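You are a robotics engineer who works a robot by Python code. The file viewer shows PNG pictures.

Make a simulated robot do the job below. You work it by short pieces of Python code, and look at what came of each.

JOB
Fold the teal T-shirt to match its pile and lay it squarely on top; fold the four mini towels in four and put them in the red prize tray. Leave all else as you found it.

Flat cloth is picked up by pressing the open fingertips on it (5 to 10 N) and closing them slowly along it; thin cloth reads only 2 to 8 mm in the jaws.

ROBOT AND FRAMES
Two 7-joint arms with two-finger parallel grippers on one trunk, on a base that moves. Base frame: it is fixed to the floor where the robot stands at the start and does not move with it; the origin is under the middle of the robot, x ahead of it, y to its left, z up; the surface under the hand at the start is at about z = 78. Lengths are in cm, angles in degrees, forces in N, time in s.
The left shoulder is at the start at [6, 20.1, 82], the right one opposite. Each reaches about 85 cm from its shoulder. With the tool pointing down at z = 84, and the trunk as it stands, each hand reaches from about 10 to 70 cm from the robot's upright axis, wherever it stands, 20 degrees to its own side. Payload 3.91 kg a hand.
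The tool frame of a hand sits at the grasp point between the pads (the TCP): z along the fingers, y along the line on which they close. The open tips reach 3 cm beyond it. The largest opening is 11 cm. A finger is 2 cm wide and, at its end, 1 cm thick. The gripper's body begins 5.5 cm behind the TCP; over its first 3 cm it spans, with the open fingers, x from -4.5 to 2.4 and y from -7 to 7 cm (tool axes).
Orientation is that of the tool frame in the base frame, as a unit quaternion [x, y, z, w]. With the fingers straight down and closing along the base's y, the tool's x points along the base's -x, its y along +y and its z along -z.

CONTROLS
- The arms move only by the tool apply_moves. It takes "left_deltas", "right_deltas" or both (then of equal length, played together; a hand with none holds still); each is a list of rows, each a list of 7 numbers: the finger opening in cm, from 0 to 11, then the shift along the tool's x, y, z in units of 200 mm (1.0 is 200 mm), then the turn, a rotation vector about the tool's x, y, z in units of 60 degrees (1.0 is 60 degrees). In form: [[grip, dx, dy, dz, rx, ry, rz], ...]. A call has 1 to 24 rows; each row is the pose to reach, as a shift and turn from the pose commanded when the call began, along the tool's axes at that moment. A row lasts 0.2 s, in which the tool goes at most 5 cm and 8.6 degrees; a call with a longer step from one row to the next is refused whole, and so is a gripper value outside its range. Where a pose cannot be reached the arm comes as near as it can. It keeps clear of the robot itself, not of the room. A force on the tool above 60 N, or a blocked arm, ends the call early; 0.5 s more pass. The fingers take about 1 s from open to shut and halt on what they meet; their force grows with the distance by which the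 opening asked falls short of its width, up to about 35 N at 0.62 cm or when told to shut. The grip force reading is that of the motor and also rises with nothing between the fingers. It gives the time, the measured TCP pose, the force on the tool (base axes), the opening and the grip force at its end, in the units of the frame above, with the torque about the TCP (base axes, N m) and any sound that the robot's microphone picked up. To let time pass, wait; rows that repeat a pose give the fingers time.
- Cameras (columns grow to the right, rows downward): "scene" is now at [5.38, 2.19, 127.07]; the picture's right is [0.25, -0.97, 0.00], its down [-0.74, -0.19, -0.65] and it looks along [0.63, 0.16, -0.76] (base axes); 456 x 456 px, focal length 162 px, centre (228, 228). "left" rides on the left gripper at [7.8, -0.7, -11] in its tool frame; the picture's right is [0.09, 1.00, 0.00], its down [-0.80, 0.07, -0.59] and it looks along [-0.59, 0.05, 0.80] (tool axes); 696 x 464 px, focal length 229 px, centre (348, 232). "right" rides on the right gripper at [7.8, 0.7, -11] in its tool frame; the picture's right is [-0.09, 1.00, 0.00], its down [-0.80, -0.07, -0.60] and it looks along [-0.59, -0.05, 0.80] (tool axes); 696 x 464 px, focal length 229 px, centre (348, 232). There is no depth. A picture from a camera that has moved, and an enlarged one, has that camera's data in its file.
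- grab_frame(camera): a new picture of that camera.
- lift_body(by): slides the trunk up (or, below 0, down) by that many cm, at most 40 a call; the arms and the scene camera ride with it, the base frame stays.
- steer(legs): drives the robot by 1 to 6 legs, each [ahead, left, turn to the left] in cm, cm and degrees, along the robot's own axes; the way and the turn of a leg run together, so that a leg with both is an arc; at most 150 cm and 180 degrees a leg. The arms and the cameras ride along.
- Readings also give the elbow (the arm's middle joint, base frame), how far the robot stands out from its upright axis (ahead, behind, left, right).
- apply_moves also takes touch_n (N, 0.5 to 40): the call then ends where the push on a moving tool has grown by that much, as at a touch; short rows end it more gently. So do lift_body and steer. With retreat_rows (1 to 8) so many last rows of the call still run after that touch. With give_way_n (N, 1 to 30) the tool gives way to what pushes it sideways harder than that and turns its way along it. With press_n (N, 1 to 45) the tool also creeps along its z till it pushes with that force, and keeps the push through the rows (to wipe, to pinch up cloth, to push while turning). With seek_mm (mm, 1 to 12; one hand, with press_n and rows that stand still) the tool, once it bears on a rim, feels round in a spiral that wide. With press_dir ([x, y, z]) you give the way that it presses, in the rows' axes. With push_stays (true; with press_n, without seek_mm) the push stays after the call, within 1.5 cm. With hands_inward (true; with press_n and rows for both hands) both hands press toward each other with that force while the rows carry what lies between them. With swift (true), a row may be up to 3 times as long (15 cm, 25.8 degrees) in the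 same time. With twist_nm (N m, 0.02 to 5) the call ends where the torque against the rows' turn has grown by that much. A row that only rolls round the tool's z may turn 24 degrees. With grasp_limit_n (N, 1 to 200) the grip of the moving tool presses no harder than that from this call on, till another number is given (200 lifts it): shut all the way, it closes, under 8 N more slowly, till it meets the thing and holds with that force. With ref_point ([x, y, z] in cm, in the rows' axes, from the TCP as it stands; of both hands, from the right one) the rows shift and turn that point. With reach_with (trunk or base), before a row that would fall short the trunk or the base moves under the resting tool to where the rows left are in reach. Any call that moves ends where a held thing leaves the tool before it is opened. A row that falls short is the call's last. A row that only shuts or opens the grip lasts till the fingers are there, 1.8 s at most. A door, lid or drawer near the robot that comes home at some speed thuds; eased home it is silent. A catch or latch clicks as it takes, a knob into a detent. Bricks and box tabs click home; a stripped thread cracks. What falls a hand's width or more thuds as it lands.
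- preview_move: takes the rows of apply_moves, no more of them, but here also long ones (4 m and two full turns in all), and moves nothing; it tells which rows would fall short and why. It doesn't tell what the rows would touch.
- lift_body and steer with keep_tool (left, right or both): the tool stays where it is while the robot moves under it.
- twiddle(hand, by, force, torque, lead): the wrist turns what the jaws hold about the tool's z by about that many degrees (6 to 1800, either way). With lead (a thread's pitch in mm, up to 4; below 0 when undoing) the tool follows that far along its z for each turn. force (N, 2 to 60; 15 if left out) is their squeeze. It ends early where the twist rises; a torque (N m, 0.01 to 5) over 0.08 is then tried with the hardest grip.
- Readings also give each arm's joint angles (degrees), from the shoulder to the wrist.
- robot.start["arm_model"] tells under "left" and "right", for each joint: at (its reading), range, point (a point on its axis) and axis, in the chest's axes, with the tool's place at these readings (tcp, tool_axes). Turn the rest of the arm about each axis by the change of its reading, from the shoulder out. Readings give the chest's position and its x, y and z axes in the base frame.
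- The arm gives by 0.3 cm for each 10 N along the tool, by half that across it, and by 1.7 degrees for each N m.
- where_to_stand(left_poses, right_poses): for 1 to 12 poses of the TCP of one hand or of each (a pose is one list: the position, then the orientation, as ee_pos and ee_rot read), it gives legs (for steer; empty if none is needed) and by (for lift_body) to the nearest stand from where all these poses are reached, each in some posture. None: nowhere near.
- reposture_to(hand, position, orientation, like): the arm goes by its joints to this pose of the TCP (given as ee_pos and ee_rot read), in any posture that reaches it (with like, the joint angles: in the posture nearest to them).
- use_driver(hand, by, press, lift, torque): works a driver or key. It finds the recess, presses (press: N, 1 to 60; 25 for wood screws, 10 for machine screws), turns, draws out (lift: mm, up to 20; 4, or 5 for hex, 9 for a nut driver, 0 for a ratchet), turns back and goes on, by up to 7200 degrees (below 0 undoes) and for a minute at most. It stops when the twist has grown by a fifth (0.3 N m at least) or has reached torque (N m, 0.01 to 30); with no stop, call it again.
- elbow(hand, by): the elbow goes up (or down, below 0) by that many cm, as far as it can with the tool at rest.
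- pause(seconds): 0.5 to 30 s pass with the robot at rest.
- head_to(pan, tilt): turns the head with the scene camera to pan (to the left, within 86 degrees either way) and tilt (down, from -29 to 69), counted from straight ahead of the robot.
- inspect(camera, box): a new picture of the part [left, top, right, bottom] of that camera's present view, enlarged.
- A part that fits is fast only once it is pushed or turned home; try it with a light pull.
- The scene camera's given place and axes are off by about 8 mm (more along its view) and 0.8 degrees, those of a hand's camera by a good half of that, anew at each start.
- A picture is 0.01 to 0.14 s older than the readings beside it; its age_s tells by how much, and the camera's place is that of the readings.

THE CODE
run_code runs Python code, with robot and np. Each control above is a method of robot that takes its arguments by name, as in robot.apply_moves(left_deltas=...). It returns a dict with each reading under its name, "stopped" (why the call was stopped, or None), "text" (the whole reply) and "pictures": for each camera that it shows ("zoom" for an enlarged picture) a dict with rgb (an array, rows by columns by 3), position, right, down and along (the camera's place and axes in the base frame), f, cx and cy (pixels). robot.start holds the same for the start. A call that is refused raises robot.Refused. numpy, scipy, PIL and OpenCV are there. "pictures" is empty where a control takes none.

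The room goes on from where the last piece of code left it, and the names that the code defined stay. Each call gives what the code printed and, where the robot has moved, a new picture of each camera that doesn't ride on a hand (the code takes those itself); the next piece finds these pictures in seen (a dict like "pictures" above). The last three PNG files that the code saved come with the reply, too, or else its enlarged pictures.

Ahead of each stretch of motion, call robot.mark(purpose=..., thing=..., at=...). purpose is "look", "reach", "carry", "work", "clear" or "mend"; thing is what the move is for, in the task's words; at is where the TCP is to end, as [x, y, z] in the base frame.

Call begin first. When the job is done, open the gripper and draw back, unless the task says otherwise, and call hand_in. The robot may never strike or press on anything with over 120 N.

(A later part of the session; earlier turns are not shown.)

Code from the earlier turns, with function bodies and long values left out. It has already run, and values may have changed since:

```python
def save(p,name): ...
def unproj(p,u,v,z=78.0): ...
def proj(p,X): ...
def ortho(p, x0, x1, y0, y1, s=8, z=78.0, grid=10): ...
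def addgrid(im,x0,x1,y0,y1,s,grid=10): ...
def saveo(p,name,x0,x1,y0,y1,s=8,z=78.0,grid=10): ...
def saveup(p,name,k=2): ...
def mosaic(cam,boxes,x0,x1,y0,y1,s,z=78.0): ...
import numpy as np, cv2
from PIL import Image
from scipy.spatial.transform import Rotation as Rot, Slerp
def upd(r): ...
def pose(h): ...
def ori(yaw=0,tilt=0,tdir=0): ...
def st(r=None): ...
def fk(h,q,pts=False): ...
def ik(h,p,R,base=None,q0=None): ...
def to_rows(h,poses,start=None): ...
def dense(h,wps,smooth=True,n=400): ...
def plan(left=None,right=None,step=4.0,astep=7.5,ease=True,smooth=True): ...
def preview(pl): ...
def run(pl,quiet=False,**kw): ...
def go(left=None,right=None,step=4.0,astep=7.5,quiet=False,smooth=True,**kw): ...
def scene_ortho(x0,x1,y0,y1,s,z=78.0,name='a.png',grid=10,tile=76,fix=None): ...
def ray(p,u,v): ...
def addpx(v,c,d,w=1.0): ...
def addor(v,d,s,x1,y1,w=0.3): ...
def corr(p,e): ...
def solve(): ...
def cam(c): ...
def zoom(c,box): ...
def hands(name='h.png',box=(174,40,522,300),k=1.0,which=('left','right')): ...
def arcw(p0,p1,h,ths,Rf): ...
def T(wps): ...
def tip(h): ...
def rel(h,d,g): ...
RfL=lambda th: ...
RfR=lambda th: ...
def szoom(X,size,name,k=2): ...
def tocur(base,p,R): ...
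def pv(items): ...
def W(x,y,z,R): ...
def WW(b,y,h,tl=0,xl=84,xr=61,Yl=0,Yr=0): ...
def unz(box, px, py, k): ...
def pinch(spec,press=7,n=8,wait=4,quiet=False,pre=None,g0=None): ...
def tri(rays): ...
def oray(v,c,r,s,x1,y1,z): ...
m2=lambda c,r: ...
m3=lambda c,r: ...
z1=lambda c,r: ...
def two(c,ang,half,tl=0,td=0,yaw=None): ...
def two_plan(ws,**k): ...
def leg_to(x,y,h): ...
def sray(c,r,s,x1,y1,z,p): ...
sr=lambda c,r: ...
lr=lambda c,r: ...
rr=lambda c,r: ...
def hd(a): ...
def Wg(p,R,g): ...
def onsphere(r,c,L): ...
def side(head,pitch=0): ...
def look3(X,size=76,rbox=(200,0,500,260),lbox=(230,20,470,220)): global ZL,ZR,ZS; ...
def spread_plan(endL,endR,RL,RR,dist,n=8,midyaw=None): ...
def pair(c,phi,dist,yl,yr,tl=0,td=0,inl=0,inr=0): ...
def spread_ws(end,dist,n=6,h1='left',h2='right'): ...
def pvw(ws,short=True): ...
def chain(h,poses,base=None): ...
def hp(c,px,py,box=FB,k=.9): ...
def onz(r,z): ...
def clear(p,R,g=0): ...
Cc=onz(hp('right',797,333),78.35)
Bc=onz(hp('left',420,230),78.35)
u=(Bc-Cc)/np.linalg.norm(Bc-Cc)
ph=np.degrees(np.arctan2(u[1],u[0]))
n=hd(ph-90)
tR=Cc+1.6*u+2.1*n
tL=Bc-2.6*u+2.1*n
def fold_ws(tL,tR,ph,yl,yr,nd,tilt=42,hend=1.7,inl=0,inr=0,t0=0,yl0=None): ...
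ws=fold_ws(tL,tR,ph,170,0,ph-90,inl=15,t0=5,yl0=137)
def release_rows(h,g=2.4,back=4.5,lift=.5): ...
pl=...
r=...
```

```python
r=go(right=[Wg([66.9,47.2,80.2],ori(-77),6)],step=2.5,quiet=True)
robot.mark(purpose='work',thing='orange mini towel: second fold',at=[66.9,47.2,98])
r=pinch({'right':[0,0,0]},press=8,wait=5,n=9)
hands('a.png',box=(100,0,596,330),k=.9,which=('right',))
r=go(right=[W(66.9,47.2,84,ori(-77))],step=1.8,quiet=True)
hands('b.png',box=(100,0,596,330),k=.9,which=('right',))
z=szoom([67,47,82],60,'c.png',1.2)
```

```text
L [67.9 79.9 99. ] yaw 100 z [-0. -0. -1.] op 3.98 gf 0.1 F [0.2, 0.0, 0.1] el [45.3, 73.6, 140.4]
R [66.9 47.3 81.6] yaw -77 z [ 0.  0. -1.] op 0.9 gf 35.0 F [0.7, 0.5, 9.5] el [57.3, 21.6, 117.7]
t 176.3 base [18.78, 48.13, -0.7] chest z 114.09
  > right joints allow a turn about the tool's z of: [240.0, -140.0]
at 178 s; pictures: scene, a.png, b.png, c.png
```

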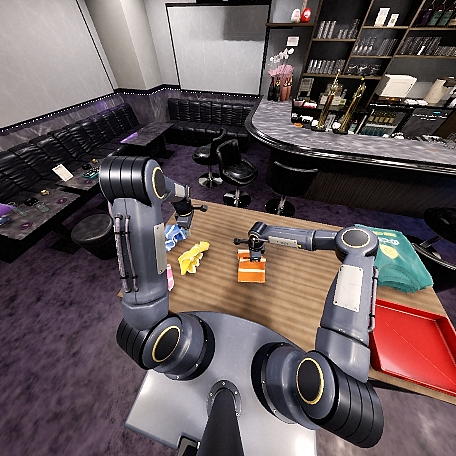

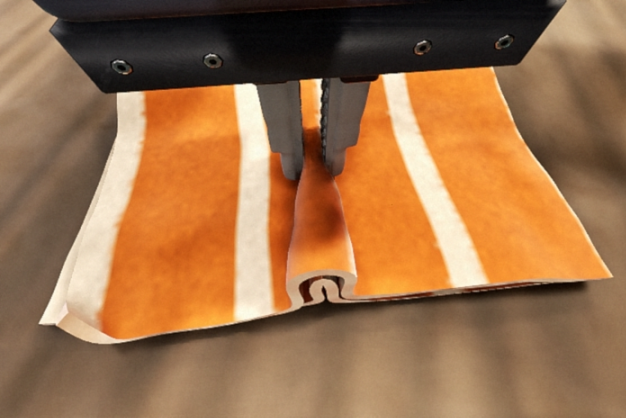

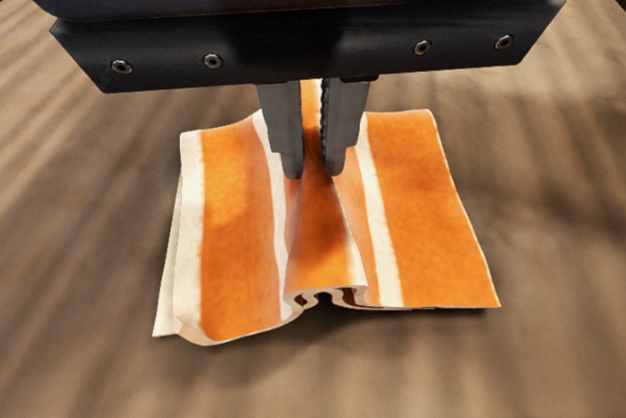

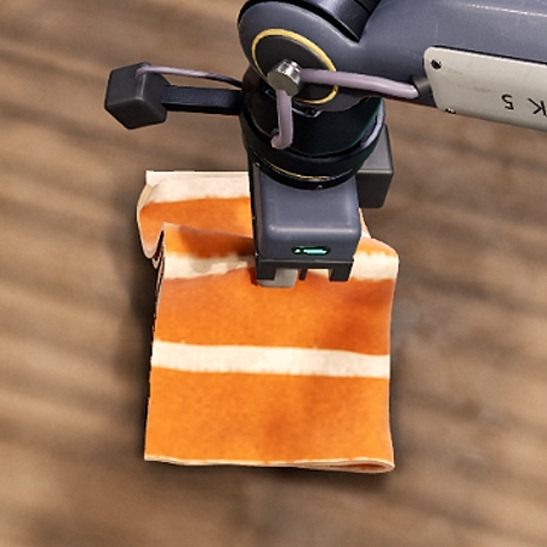

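```python
robot.mark(purpose='carry',thing='orange mini towel, into the red prize tray',at=[44,-26.8,82])
YT=-26.7
def tray_ws(y,zf=78.3):
    return [W(x,y,zf+h,ori(-90,t,0)) for x,h,t in[(53.5,12,22),(51.5,8.5,27),(48.5,4.8,33),(46,1.8,38)]]
pl=plan(right=[W(66,44,92,ori(-78)),W(62,22,98,ori(-83,5,0)),W(55,-10,98,ori(-90,12,0)),W(54,YT,96.5,ori(-90,16,0))],step=3.5)
r=robot.preview_move(right_deltas=to_rows('right',pl['right'][3::3]+[(w[0],w[1],0) for w in tray_ws(YT)])); print(r['text'])
if 'every row' in r['text']:
    r=run(pl)
    hands('b.png',box=(100,0,596,330),k=.9,which=('right',))
    z=szoom([52,-22,84],90,'c.png',1.4)
```

```text
every row is in reach
L [67.9 79.7 99.1] yaw 100 z [-0. -0. -1.] op 3.98 gf 0.0 F [-0.2, -0.1, 0.1] el [45.3, 73.6, 140.3]
R [ 52.9 -26.6  99.4] yaw -91 z [ 0.27 -0.   -0.96] op 0.86 gf 34.2 F [-0.2, 0.4, -0.6] el [25.1, -4.6, 122.5]
t 184.8 base [18.78, 48.13, -0.7] chest z 114.04
  > right joints allow a turn about the tool's z of: [320.0, -40.0]
at 185 s; pictures: scene, b.png, c.png
```

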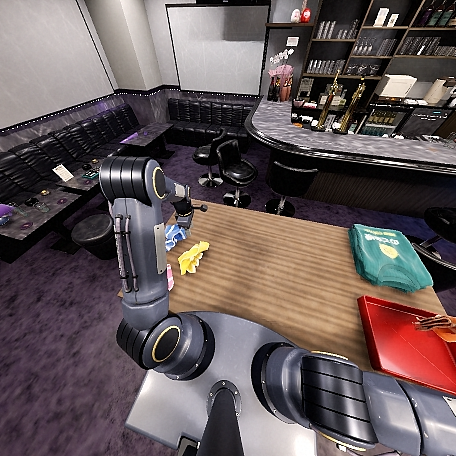

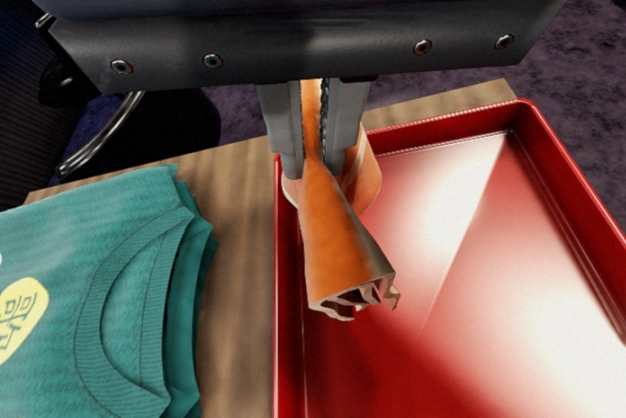

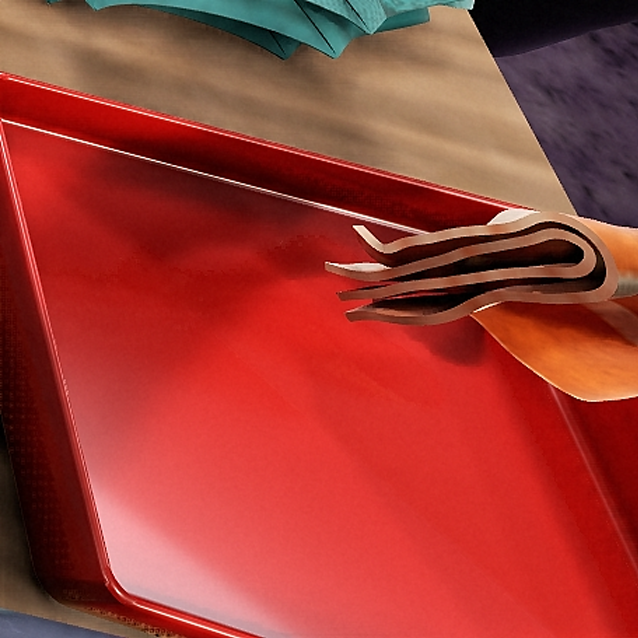

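```python
bx=(100,0,596,330)
X,e=tri([ray(z,583/1.4,400/1.4),hp('right',382,185,bx)]);print(X,e,tip('right'))
X,e=tri([ray(z,347/1.4,315/1.4),hp('right',392,308,bx)]);print(X,e)
r=go(right=[W(53.3,YT,78.3+15,ori(-90,36,0)),W(53,YT,78.3+13,ori(-90,45,0))],step=1.8,astep=5)
hands('b.png',box=(100,0,596,330),k=.9,which=('right',))
z=szoom([52,-22,84],90,'c.png',1.4)
```

```text
[ 50.25091696 -28.91738526  85.95292236] 0.17869425778951406 [ 53.74920519 -26.61829437  96.47402806]
[ 51.9472843  -20.02055525  84.55942406] 0.02990275392910357
L [67.9 79.7 99.1] yaw 100 z [-0. -0. -1.] op 3.98 gf 0.0 F [-0.1, -0.1, -0.1] el [45.2, 73.7, 140.1]
R [ 51.  -26.6  93.4] yaw -90 z [ 0.71  0.01 -0.7 ] op 0.85 gf 34.2 F [0.3, 0.2, -0.3] el [15.1, -4.4, 113.4]
t 188.5 base [18.78, 48.13, -0.7] chest z 113.75
  > right joints allow a turn about the tool's z of: [340.0, -20.0]
at 189 s; pictures: scene, b.png, c.png
```

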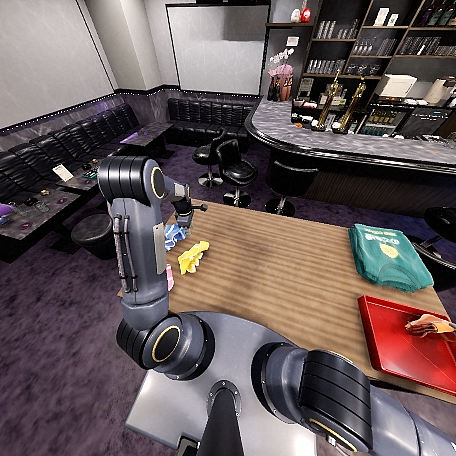

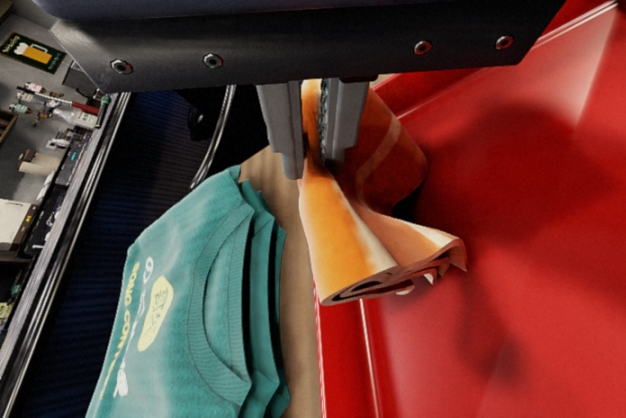

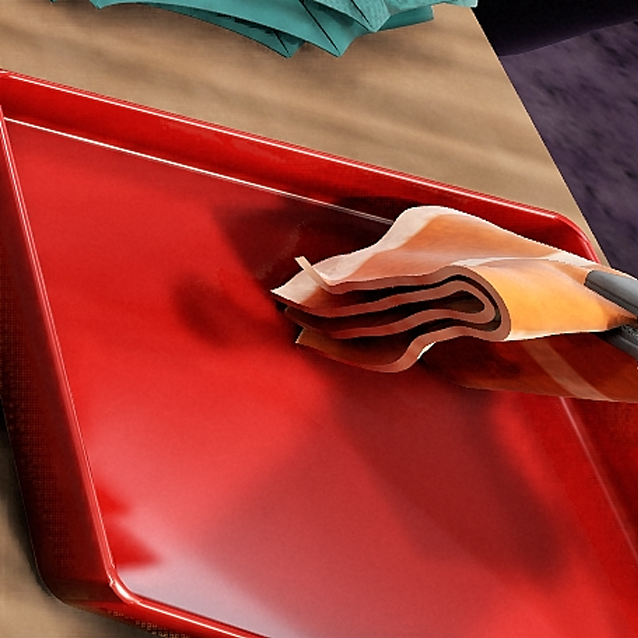

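```python
print(tip('right'))
for a,b in[((450,385),(428,170)),((297,343),(466,270)),((390,372),(460,238)),((425,207),(400,293))]:
    X,e=tri([ray(z,a[0]/1.4,a[1]/1.4),hp('right',*b,bx)]);print(np.round(X,1),round(e,2))
zz=zoom('right',(200,60,400,260)); im=np.asarray(zz['rgb']).astype(float)[::-1,::-1]; Image.fromarray((255*(im/255)**.6).astype(np.uint8)).save('a.png')
zz=zoom('scene',(385,290,456,361)); im=np.asarray(zz['rgb']).astype(float); Image.fromarray(cv2.resize((255*(im/255)**.6).astype(np.uint8),None,fx=1.5,fy=1.5)).save('b.png')
```

```text
[ 53.07967278 -26.61107906  91.24714983]
[ 51.4 -28.9  79.3] 0.12
[ 51.6 -21.6  78.9] 0.02
[ 50.1 -22.8  82.4] 0.03
[ 54.1 -20.4  89.1] 2.7
at 189 s; pictures: a.png, b.png
```

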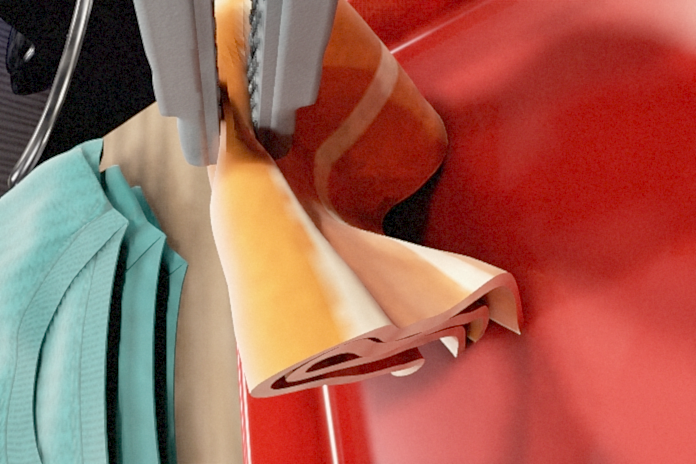

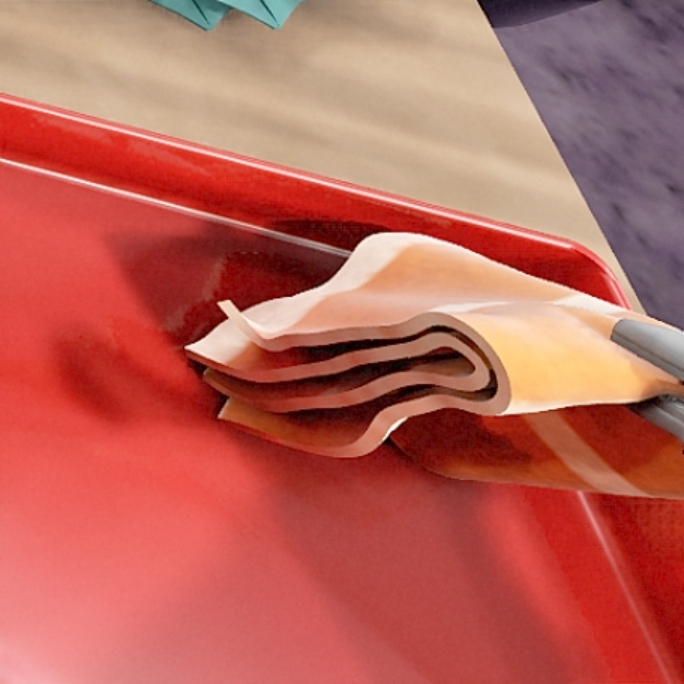

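```python
_bp=np.array([[x,y,-5.5] for x in(-4.5,2.6) for y in np.linspace(-7.3,7.3,60)])
def wallclear(p,R):
    P=R.apply(_bp)+p; m=(P[:,0]>35.0)&(P[:,0]<37.2); return round(P[m,2].min()-83.2,1) if m.any() else 99
ws=[W(x,YT,78.3+h,ori(-90,t,0)) for x,h,t in[(51,11.8,45),(48.3,9.3,44),(45.8,5.8,41),(44.3,2.2,36)]]
print([wallclear(w[0],w[1]) for w in ws],[clear(w[0],w[1]) for w in ws])
pl=plan(right=ws,step=1.4); r=preview(pl)
if 'every row' in r['text']:
    r=run(pl)
    hands('b.png',box=(100,0,596,330),k=.9,which=('right',))
    z=szoom([52,-22,84],90,'c.png',1.4)
```

```text
[99, np.float64(5.4), np.float64(2.9), np.float64(1.2)] [(np.float64(12.9), np.float64(11.6)), (np.float64(10.6), np.float64(9.1)), (np.float64(7.7), np.float64(5.6)), (np.float64(5.1), np.float64(2.1))]
11 rows: every row is in reach
L [68.  79.8 99.1] yaw 100 z [-0. -0. -1.] op 3.98 gf 0.1 F [-0.1, 0.0, 0.2] el [45.2, 73.7, 140.1]
R [ 42.6 -26.8  83. ] yaw -90 z [ 0.59 -0.   -0.81] op 0.86 gf 34.1 F [1.2, 0.6, 3.2] el [12.4, -3.2, 109.69]
t 191.7 base [18.78, 48.13, -0.6] chest z 113.76
  > right joints allow a turn about the tool's z of: [340.0, -10.0]
at 192 s; pictures: scene, b.png, c.png
```

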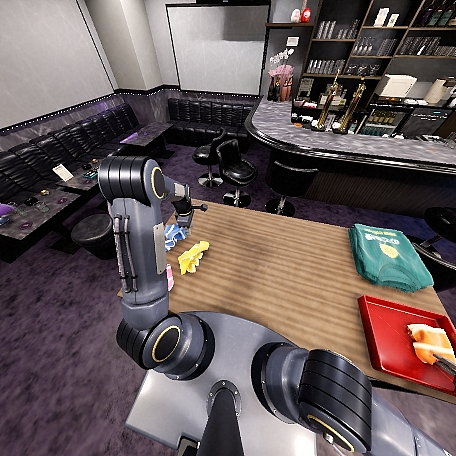

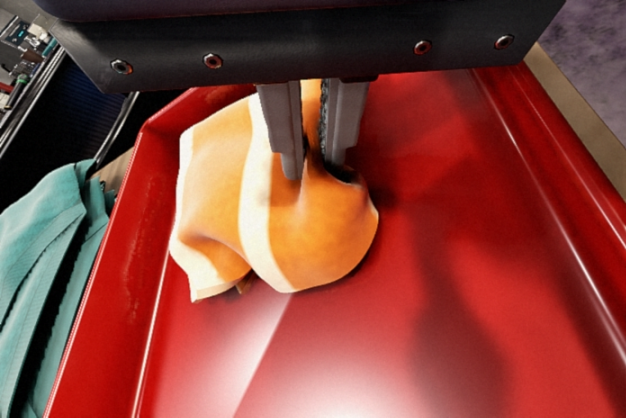

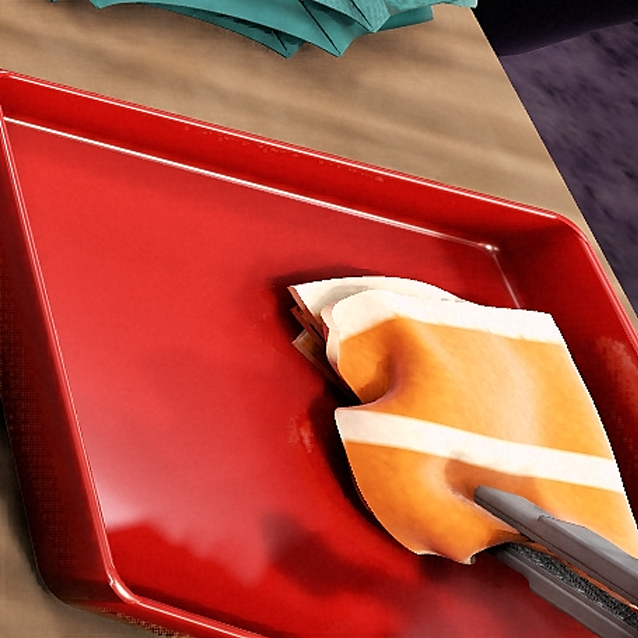

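```python
robot.mark(purpose='mend',thing='orange mini towel: free the tucked corner',at=[41.5,-26.7,86.5])
ws=[W(43.8,YT,78.3+6.2,ori(-90,48,0))]
print([wallclear(w[0],w[1]) for w in ws])
pl=plan(right=ws,step=1.2,astep=4); r=preview(pl)
if 'every row' in r['text']:
    r=run(pl)
    hands('b.png',box=(100,0,596,330),k=.9,which=('right',))
    z=szoom([50,-24,82],76,'c.png',1.4)
```

```text
[np.float64(4.3)]
5 rows: every row is in reach
L [67.9 79.7 99.1] yaw 100 z [-0. -0. -1.] op 3.98 gf 0.0 F [-0.1, 0.0, -0.1] el [45.4, 73.7, 140.3]
R [ 41.5 -26.6  86.4] yaw -90 z [ 0.74 -0.   -0.67] op 0.85 gf 34.5 F [0.3, 0.2, -0.3] el [9.2, -1.3, 107.5]
t 193.4 base [18.78, 48.13, -0.7] chest z 114.08
  > right joints allow a turn about the tool's z of: [350.0, -10.0]
at 194 s; pictures: scene, b.png, c.png
```

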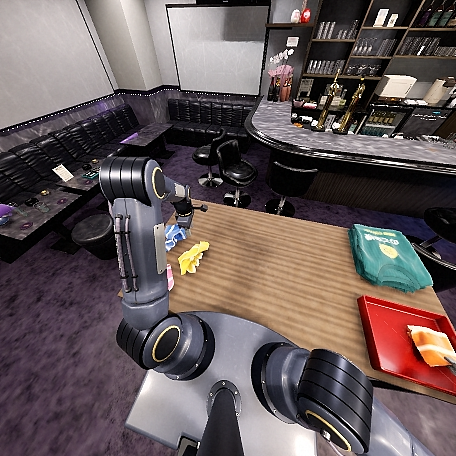

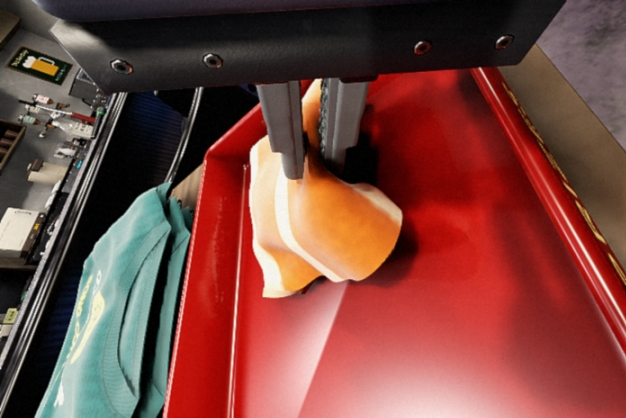

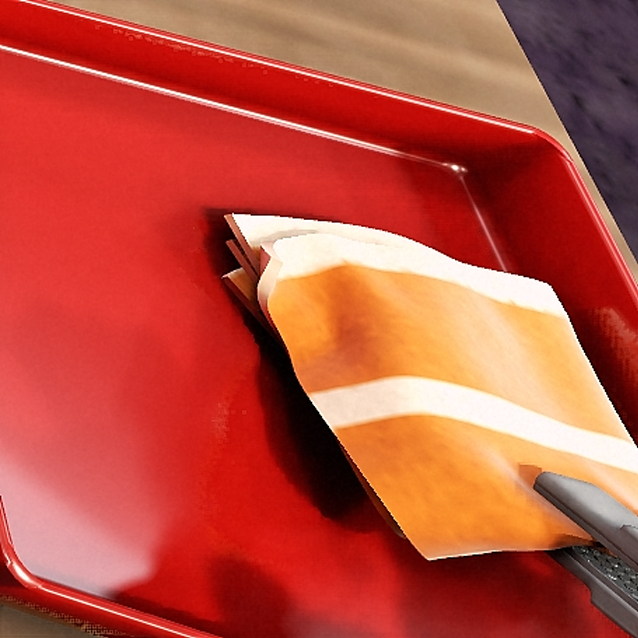

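```python
robot.mark(purpose='carry',thing='orange mini towel, into the red prize tray',at=[42,-26.5,84])
Rr=Rot.from_euler('x',14,degrees=True)*ori(-90,43,0)
ws=[W(44.0,YT-.3,78.3+3.6,Rr)]
print([wallclear(w[0],w[1]) for w in ws],clear(*ws[0][:2]))
pl=plan(right=ws,step=1.2,astep=4); r=preview(pl)
if 'every row' in r['text']:
    r=run(pl)
    hands('b.png',box=(100,0,596,330),k=.9,which=('right',))
    z=szoom([50,-24,82],76,'c.png',1.4)
```

```text
[np.float64(0.8)] (np.float64(4.0), np.float64(3.2))
5 rows: every row is in reach
L [67.9 79.7 99.1] yaw 100 z [-0. -0. -1.] op 3.98 gf 0.1 F [0.0, -0.1, -0.2] el [45.4, 73.8, 140.3]
R [ 42.  -27.7  84. ] yaw -103 z [ 0.69  0.18 -0.7 ] op 0.85 gf 34.1 F [0.0, 0.4, 0.1] el [15.5, -3.6, 106.5]
t 195.5 base [18.78, 48.13, -0.7] chest z 114.07
  > right joints allow a turn about the tool's z of: [340.0, -10.0]
at 196 s; pictures: scene, b.png, c.png
```

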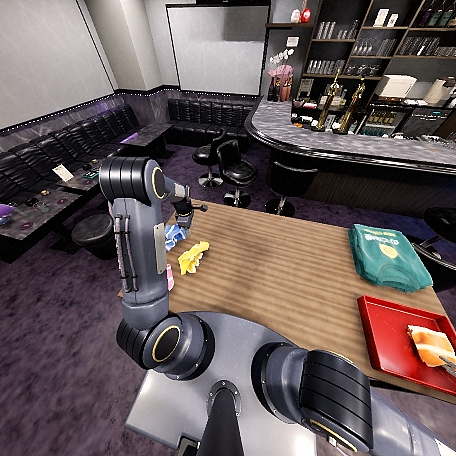

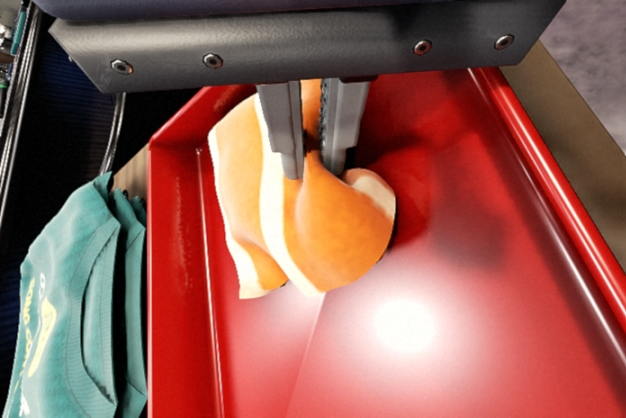

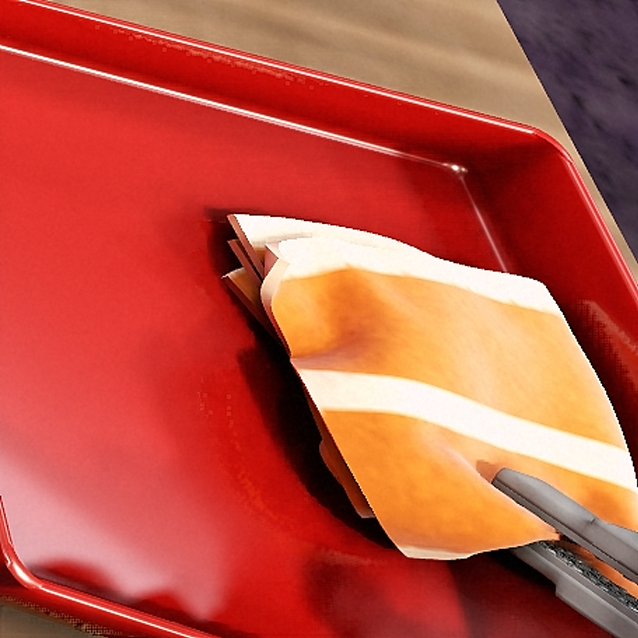

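```python
robot.mark(purpose='clear',thing='orange mini towel',at=[40,-24,95])
p,R=pose('right'); zt=R.as_matrix()[:,2]; up=np.array([0,0,1.])
rows=[(p+up*.2,R,2),(p+up*.3,R,3.2),(p+up*.3,R,3.2),(p+up*.3-zt*1,R,3.2),(p+up*.2-zt*2.3,R,3.2),(p+up*.2-zt*3.8,R,3.2),(p+up*1.5-zt*5,R,3.2),(p+up*4-zt*5.3,R,3.2),(p+up*6-zt*5.3,R,3.2)]
r=run({'right':rows})
hands('b.png',box=(100,0,596,330),k=.9,which=('right',))
z=szoom([50,-24,82],76,'c.png',1.4)
```

```text
L [67.9 79.7 99.1] yaw 100 z [-0. -0. -1.] op 3.98 gf 0.0 F [0.1, 0.0, 0.1] el [45.4, 73.7, 140.3]
R [ 38.3 -28.6  93.8] yaw -103 z [ 0.68  0.18 -0.71] op 3.25 gf 0.0 F [0.1, 0.4, 0.1] el [12.4, -3.4, 111.5]
t 197.8 base [18.78, 48.13, -0.7] chest z 114.06
  > right joints allow a turn about the tool's z of: [340.0, -10.0]
at 198 s; pictures: scene, b.png, c.png
```

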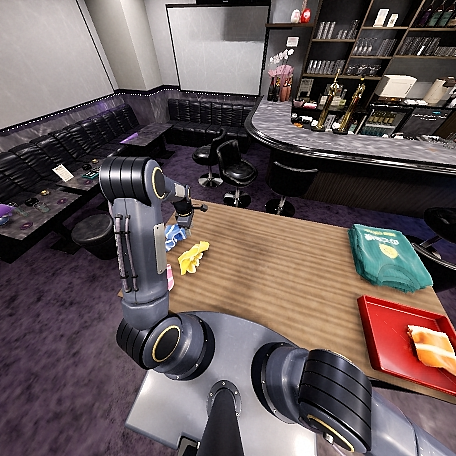

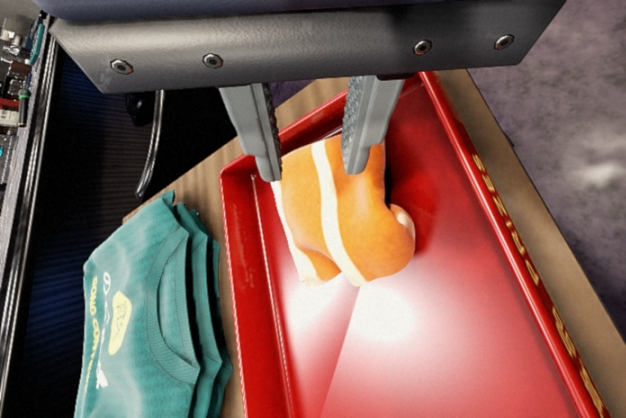

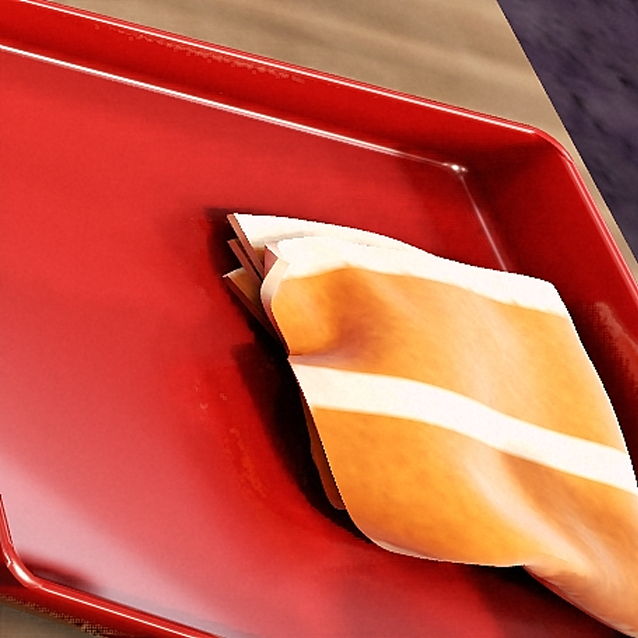

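```python
hands('b.png',box=(240,70,450,210),k=1.2,which=('right',))
bx2=(240,70,450,210)
M=scene_ortho(36,64,-37,-12,24,z=80.5,grid=2)
for a,b in[((290,358),(352,282)),((228,215),(305,287)),((400,552),(410,245)),((525,567),(388,205)),((553,285),(277,160))]:
    X,e=tri([ray(z,a[0]/1.4,a[1]/1.4),hp('right',*b,bx)]);print(np.round(X,1),round(e,2))
```

```text
[ 47.9 -21.   81. ] 0.14
[ 54.2 -21.4  80.2] 0.17
[ 41.4 -22.5  81.1] 0.18
[ 41.4 -25.6  82.9] 0.12
[ 54.5 -35.3  80.2] 0.45
at 198 s; pictures: b.png, a.png
```

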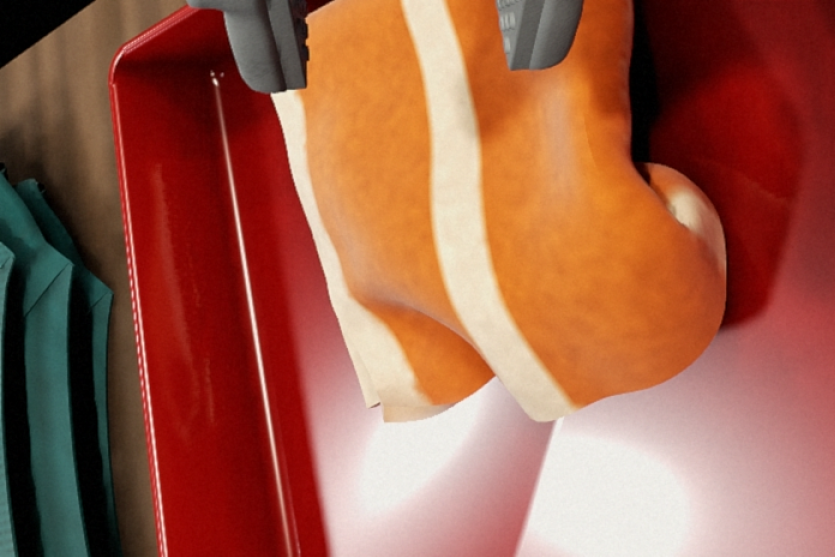

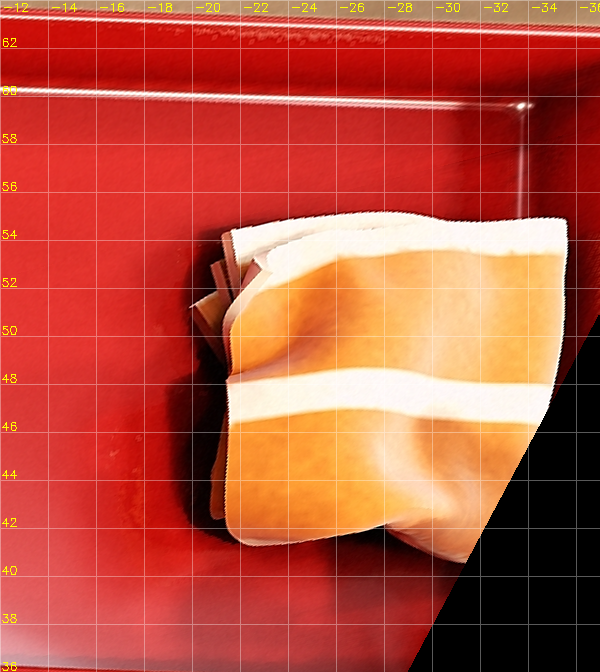

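```python
robot.mark(purpose='mend',thing='orange mini towel: flatten the bulge',at=[44,-23.5,83])
pl=plan(right=[Wg([44.5,-21.5,87.5],ori(-90,12,-90),2.0)],step=2.5,astep=6); r=preview(pl)
if 'every row' in r['text']:
    r=run(pl)
    hands('b.png',box=(200,40,500,240),k=1.3,which=('right',))
    z=szoom([48,-24,82],60,'c.png',1.4)
```

```text
10 rows: every row is in reach
L [67.9 79.7 99.1] yaw 100 z [-0. -0. -1.] op 3.98 gf 0.0 F [-0.1, -0.3, -0.1] el [45.3, 73.7, 140.3]
R [ 44.5 -20.9  90.4] yaw -90 z [ 0.   -0.21 -0.98] op 1.95 gf 0.0 F [-0.2, 0.2, 0.0] el [18.9, -3.9, 123.4]
t 200.4 base [18.78, 48.13, -0.7] chest z 114.06
  > right joints allow a turn about the tool's z of: [290.0, -60.0]
at 200 s; pictures: scene, b.png, c.png
```

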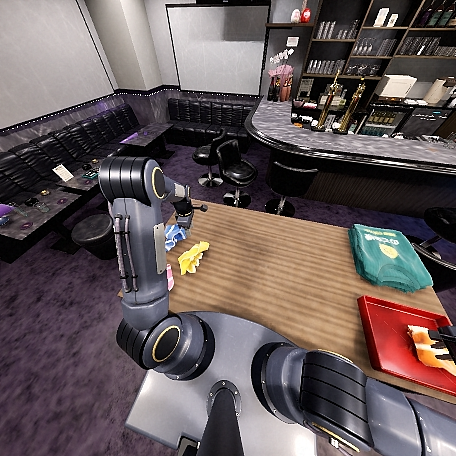

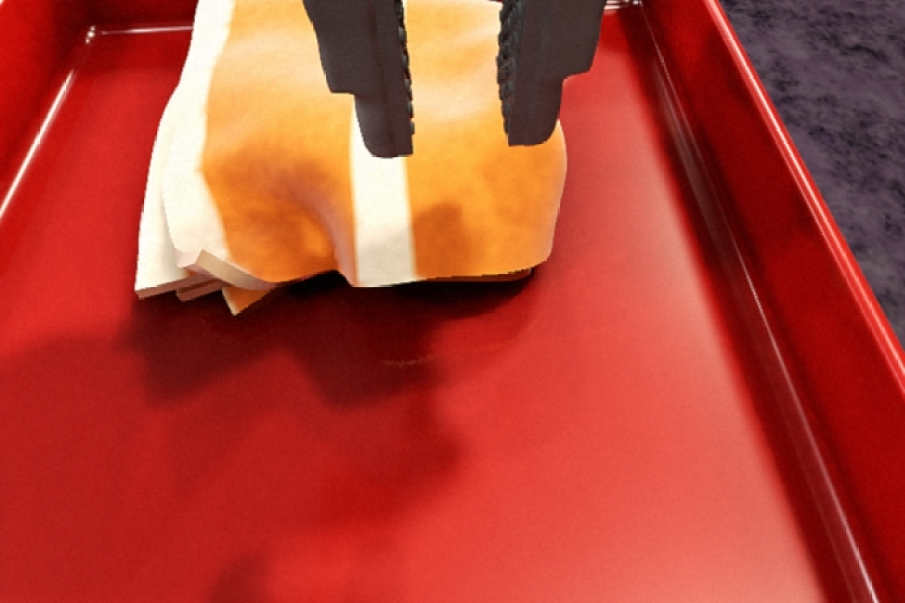

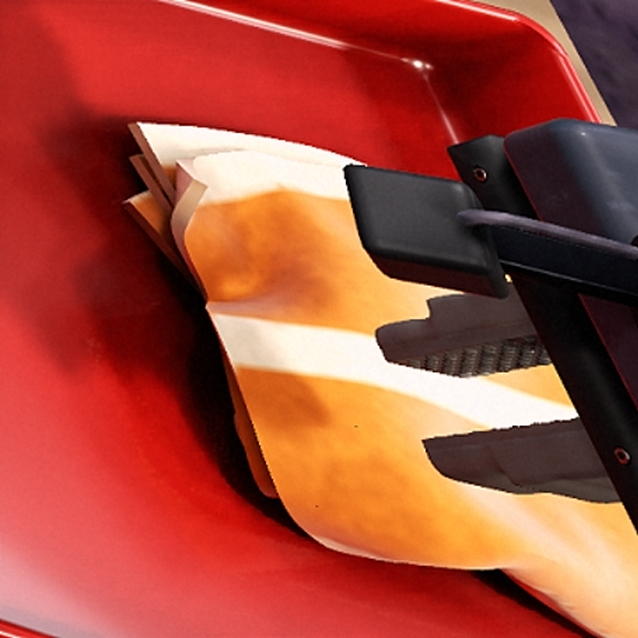

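```python
robot.mark(purpose='mend',thing='orange mini towel: take the fold again',at=[42,-27.3,82])
Rg=ori(-90,12,0)
pl=plan(right=[Wg([42.2,-26.5,85.5],Rg,4.8),Wg([42.3,-27.3,80.6],Rg,4.8)],step=2,astep=6); r=preview(pl)
if 'every row' in r['text']:
    r=run(pl,quiet=True)
    hands('a.png',box=(200,40,500,240),k=.9,which=('right',))
    c=Rg.as_matrix()[:,1]; c=c*np.sign(c[0])
    r=pinch({'right':1.2*c},press=5,wait=5,n=7); print(tip('right'))
    hands('b.png',box=(200,40,500,240),k=.9,which=('right',))
```

```text
8 rows: every row is in reach
L [67.9 79.7 99.1] yaw 100 z [-0. -0. -1.] op 3.98 gf 0.1 F [0.1, 0.1, 0.0] el [45.4, 73.7, 140.3]
R [ 42.8 -27.4  83.2] yaw -90 z [ 0.2  -0.   -0.98] op 0.85 gf 21.9 F [-2.5, -0.8, 5.4] el [18.8, -5.2, 113.2]
t 205.8 base [18.78, 48.13, -0.7] chest z 114.07
  > right joints allow a turn about the tool's z of: [330.0, -30.0]
[ 43.39356141 -27.3655077   80.25134669]
at 206 s; pictures: scene, a.png, b.png
```

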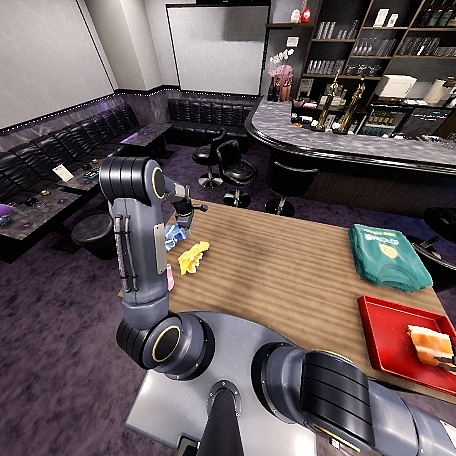

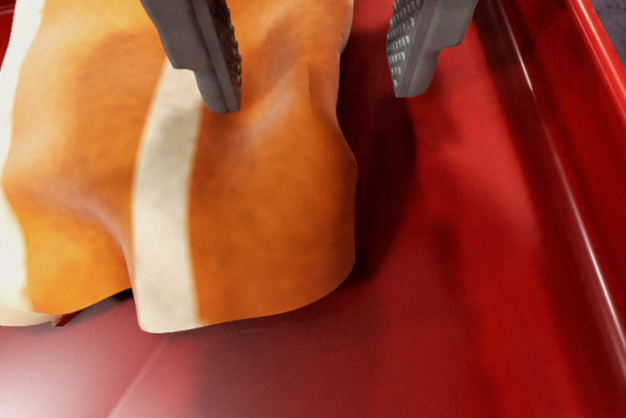

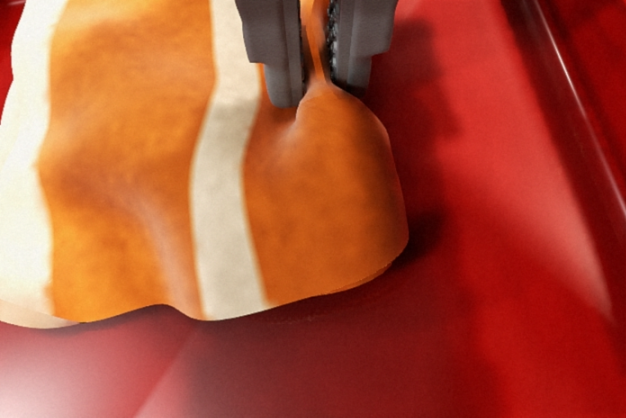

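```python
robot.mark(purpose='mend',thing='orange mini towel: lift and lay again',at=[52,-20,95])
pl=plan(right=[W(44.5,-26.5,85,ori(-90,15,0)),W(49,-23,90.5,ori(-90,15,0)),W(53,-20,93,ori(-90,15,0))],step=1.8,astep=6); r=preview(pl)
if 'every row' in r['text']:
    r=run(pl)
    hands('b.png',box=(200,20,500,220),k=1.1,which=('right',))
    z=szoom([52,-20,86],60,'c.png',1.4)
```

```text
12 rows: every row is in reach
L [67.9 79.7 99.1] yaw 100 z [-0. -0. -1.] op 3.98 gf 0.2 F [-0.1, 0.1, -0.1] el [45.3, 73.7, 140.3]
R [ 52.3 -19.9  95.8] yaw -90 z [ 0.27  0.   -0.96] op 0.83 gf 21.7 F [0.1, 0.1, -0.4] el [20.1, -4.5, 121.6]
t 208.6 base [18.78, 48.13, -0.7] chest z 114.06
  > right joints allow a turn about the tool's z of: [310.0, -50.0]
at 209 s; pictures: scene, b.png, c.png
```

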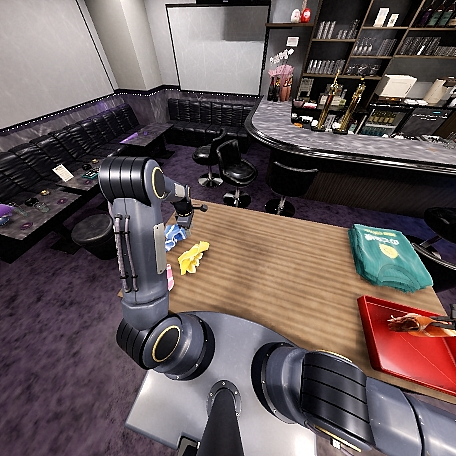

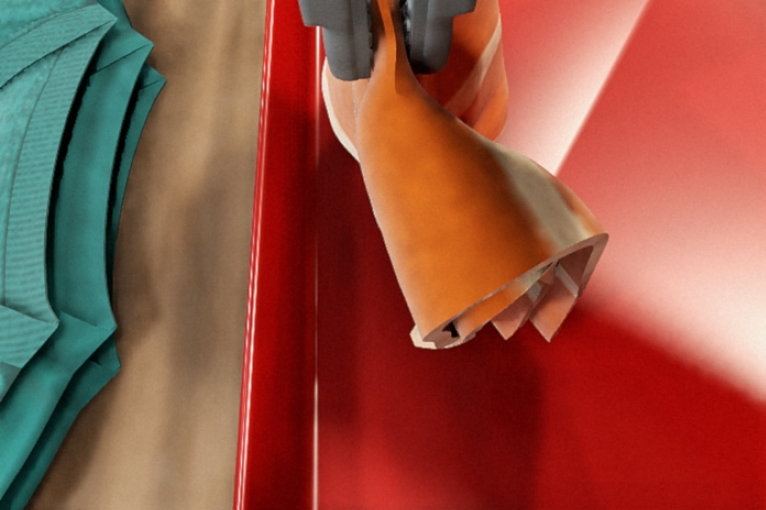

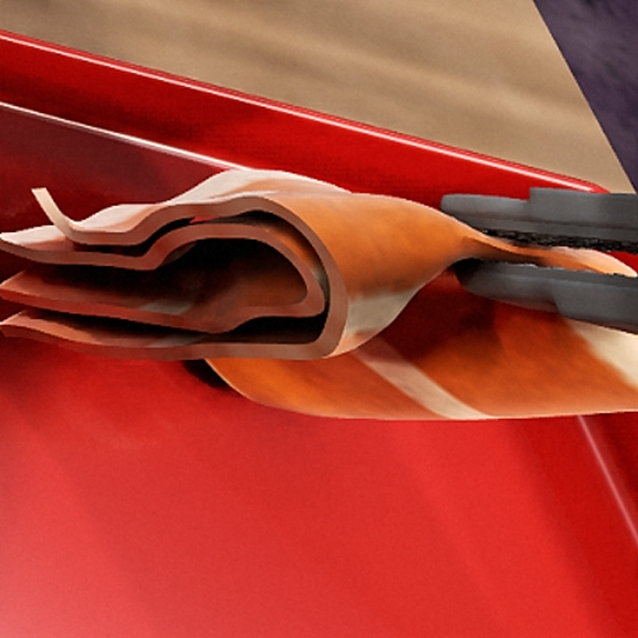

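```python
def tr(t,roll,yaw=-90): return Rot.from_euler('x',roll,degrees=True)*ori(yaw,t,0)
ws=[W(x,y,78.3+h,tr(t,ro)) for x,y,h,t,ro in[(52.5,-19,13,20,6),(50,-19,10.3,26,12),(47.5,-20,7.3,31,16),(46,-21.7,5,34,18)]]
ws2=[W(x,y,78.3+h,tr(t,ro)) for x,y,h,t,ro in[(45.3,-24,3.4,35,14),(45,-26.7,2.4,35,8)]]
print([wallclear(*w[:2]) for w in ws+ws2])
print(robot.preview_move(right_deltas=to_rows('right',[(w[0],w[1],0) for w in ws+ws2]))['text'])
r=go(right=ws,step=1.4,astep=4)
hands('b.png',box=(200,20,500,220),k=1.1,which=('right',))
z=szoom([50,-20,82],70,'c.png',1.4)
```

```text
[99, 99, np.float64(4.5), np.float64(1.5), np.float64(0.5), np.float64(0.3)]
every row is in reach
L [68.  79.7 99.1] yaw 100 z [-0. -0. -1.] op 3.98 gf 0.1 F [-0.2, -0.1, 0.2] el [45.4, 73.7, 140.3]
R [ 44.4 -22.5  85.7] yaw -101 z [ 0.56  0.26 -0.79] op 0.82 gf 21.1 F [0.0, 0.4, -0.1] el [14.2, -3.8, 109.4]
t 214.9 base [18.78, 48.13, -0.7] chest z 114.06
  > right joints allow a turn about the tool's z of: [330.0, -30.0]
at 215 s; pictures: scene, b.png, c.png
```

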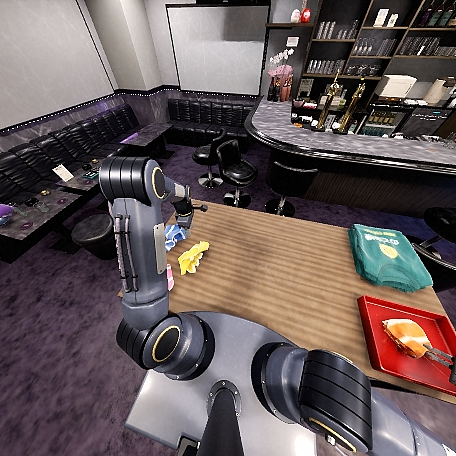

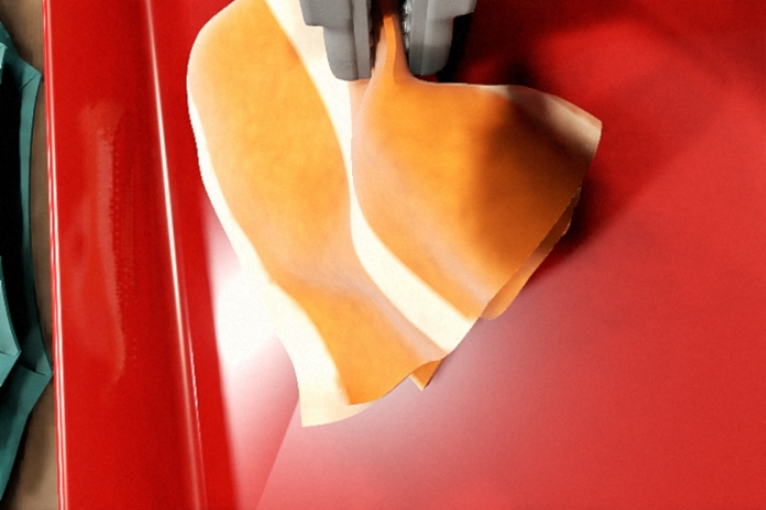

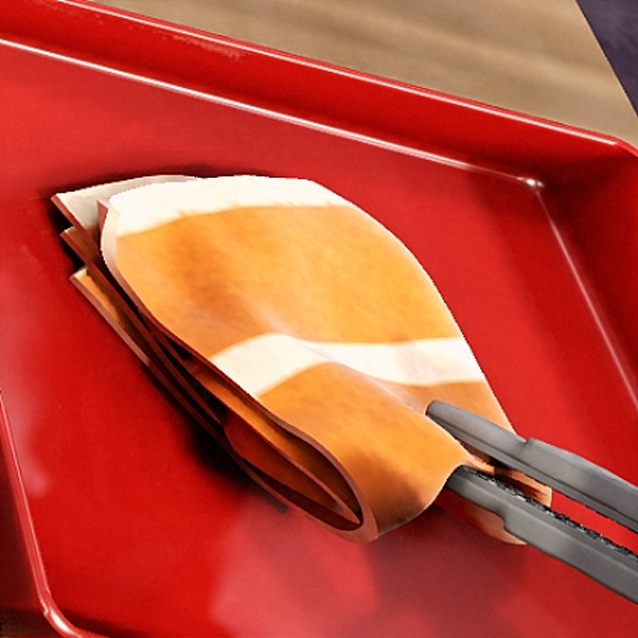

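```python
ws2=[W(x,y,78.3+h,tr(t,ro,yw)) for x,y,h,t,ro,yw in[(45.5,-22.3,3.3,32,10,-88),(45.3,-24,2.5,30,4,-85),(45.6,-27.3,2.5,30,2,-82)]]
print([wallclear(*w[:2]) for w in ws2])
r=go(right=ws2,step=1.2,astep=4)
z=szoom([50,-24,82],70,'a.png',1.2)
robot.mark(purpose='clear',thing='orange mini towel',at=[42,-26,92])
p,R=pose('right'); zt=R.as_matrix()[:,2]; up=np.array([0,0,1.]); bk=np.array([-1,0,0.])
rows=[(p+up*.3,R,2),(p+up*.5+bk*.5,R,3.0),(p+up*.6+bk*.9,R,3.0),(p+up*1.3+bk*1.8,R,3.0),(p+up*2.6+bk*2.8,R,3.0),(p+up*4.5+bk*3.3,R,3.0),(p+up*7+bk*3.3,R,3.0),(p+up*8.5+bk*3.3,R,3.0)]
print([wallclear(*w[:2]) for w in rows])
r=run({'right':rows})
hands('b.png',box=(200,20,500,220),k=1.1,which=('right',))
z=szoom([50,-24,82],70,'c.png',1.2)
```

```text
[np.float64(1.1), np.float64(1.2), np.float64(1.5)]
L [67.9 79.7 99.1] yaw 100 z [-0. -0. -1.] op 3.98 gf 0.1 F [-0.2, 0.0, 0.1] el [45.4, 73.7, 140.3]
R [ 44.  -27.4  83.4] yaw -82 z [ 0.5   0.03 -0.86] op 0.82 gf 20.5 F [-0.3, 2.2, 1.1] el [15.2, -4.0, 109.1]
t 217.0 base [18.78, 48.13, -0.7] chest z 114.06
  > right joints allow a turn about the tool's z of: [350.0, -10.0]
[np.float64(1.7), np.float64(1.9), np.float64(2.3), np.float64(3.6), np.float64(5.4), np.float64(7.7), np.float64(10.2), np.float64(11.7)]
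L [68.  79.7 99.1] yaw 100 z [-0.01 -0.   -1.  ] op 3.98 gf 0.2 F [-0.2, 0.4, 0.0] el [45.4, 73.7, 140.3]
R [ 40.8 -27.4  91.9] yaw -82 z [ 0.5   0.02 -0.87] op 3.01 gf 0.0 F [0.0, 0.5, -0.3] el [11.7, -3.2, 114.3]
t 219.3 base [18.78, 48.13, -0.7] chest z 114.06
  > right joints allow a turn about the tool's z of: [340.0, -10.0]
at 219 s; pictures: scene, a.png, b.png, c.png
```

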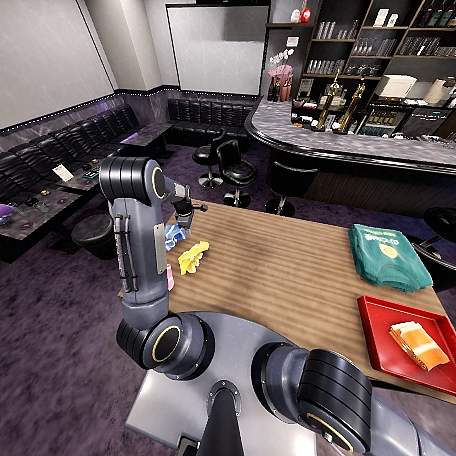

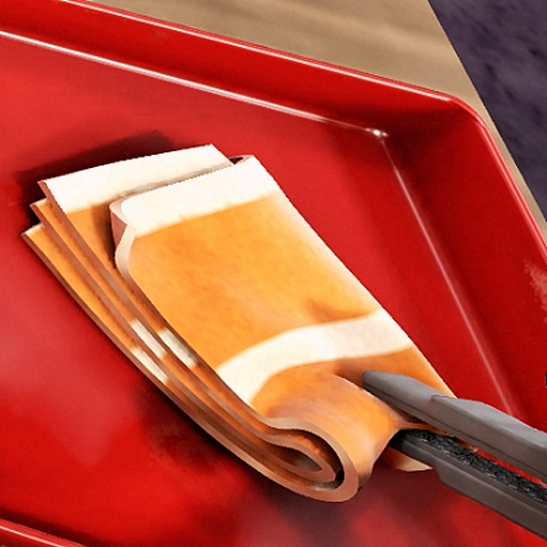

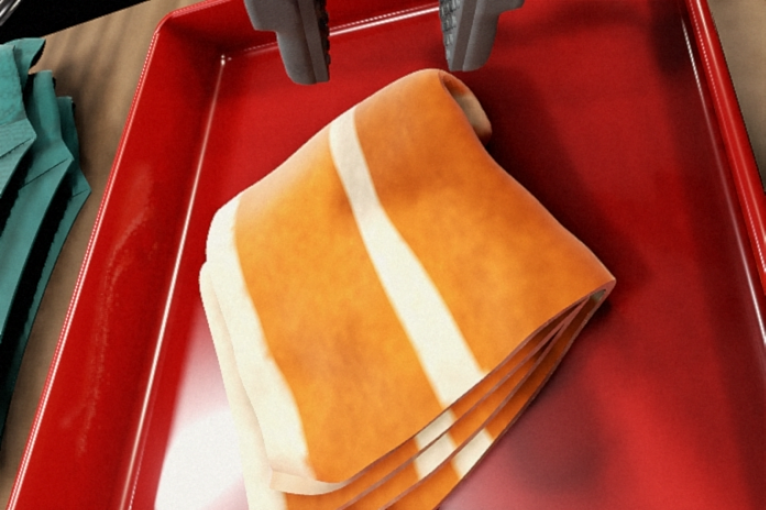

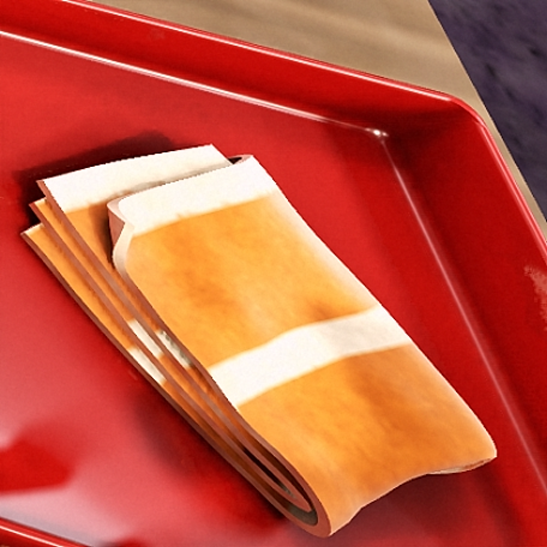

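```python
M=scene_ortho(36,64,-37,-7,20,z=79.8,grid=2,name=None)
Rc=cam('right'); zr=zoom('right',(150,0,550,266)); b=ortho(zr,36,64,-37,-7,20,79.8)
Image.fromarray(np.hstack([addgrid(M,36,64,-37,-7,20,2),addgrid(b,36,64,-37,-7,20,2)])).save('a.png')
```

```text
at 219 s; pictures: a.png
```

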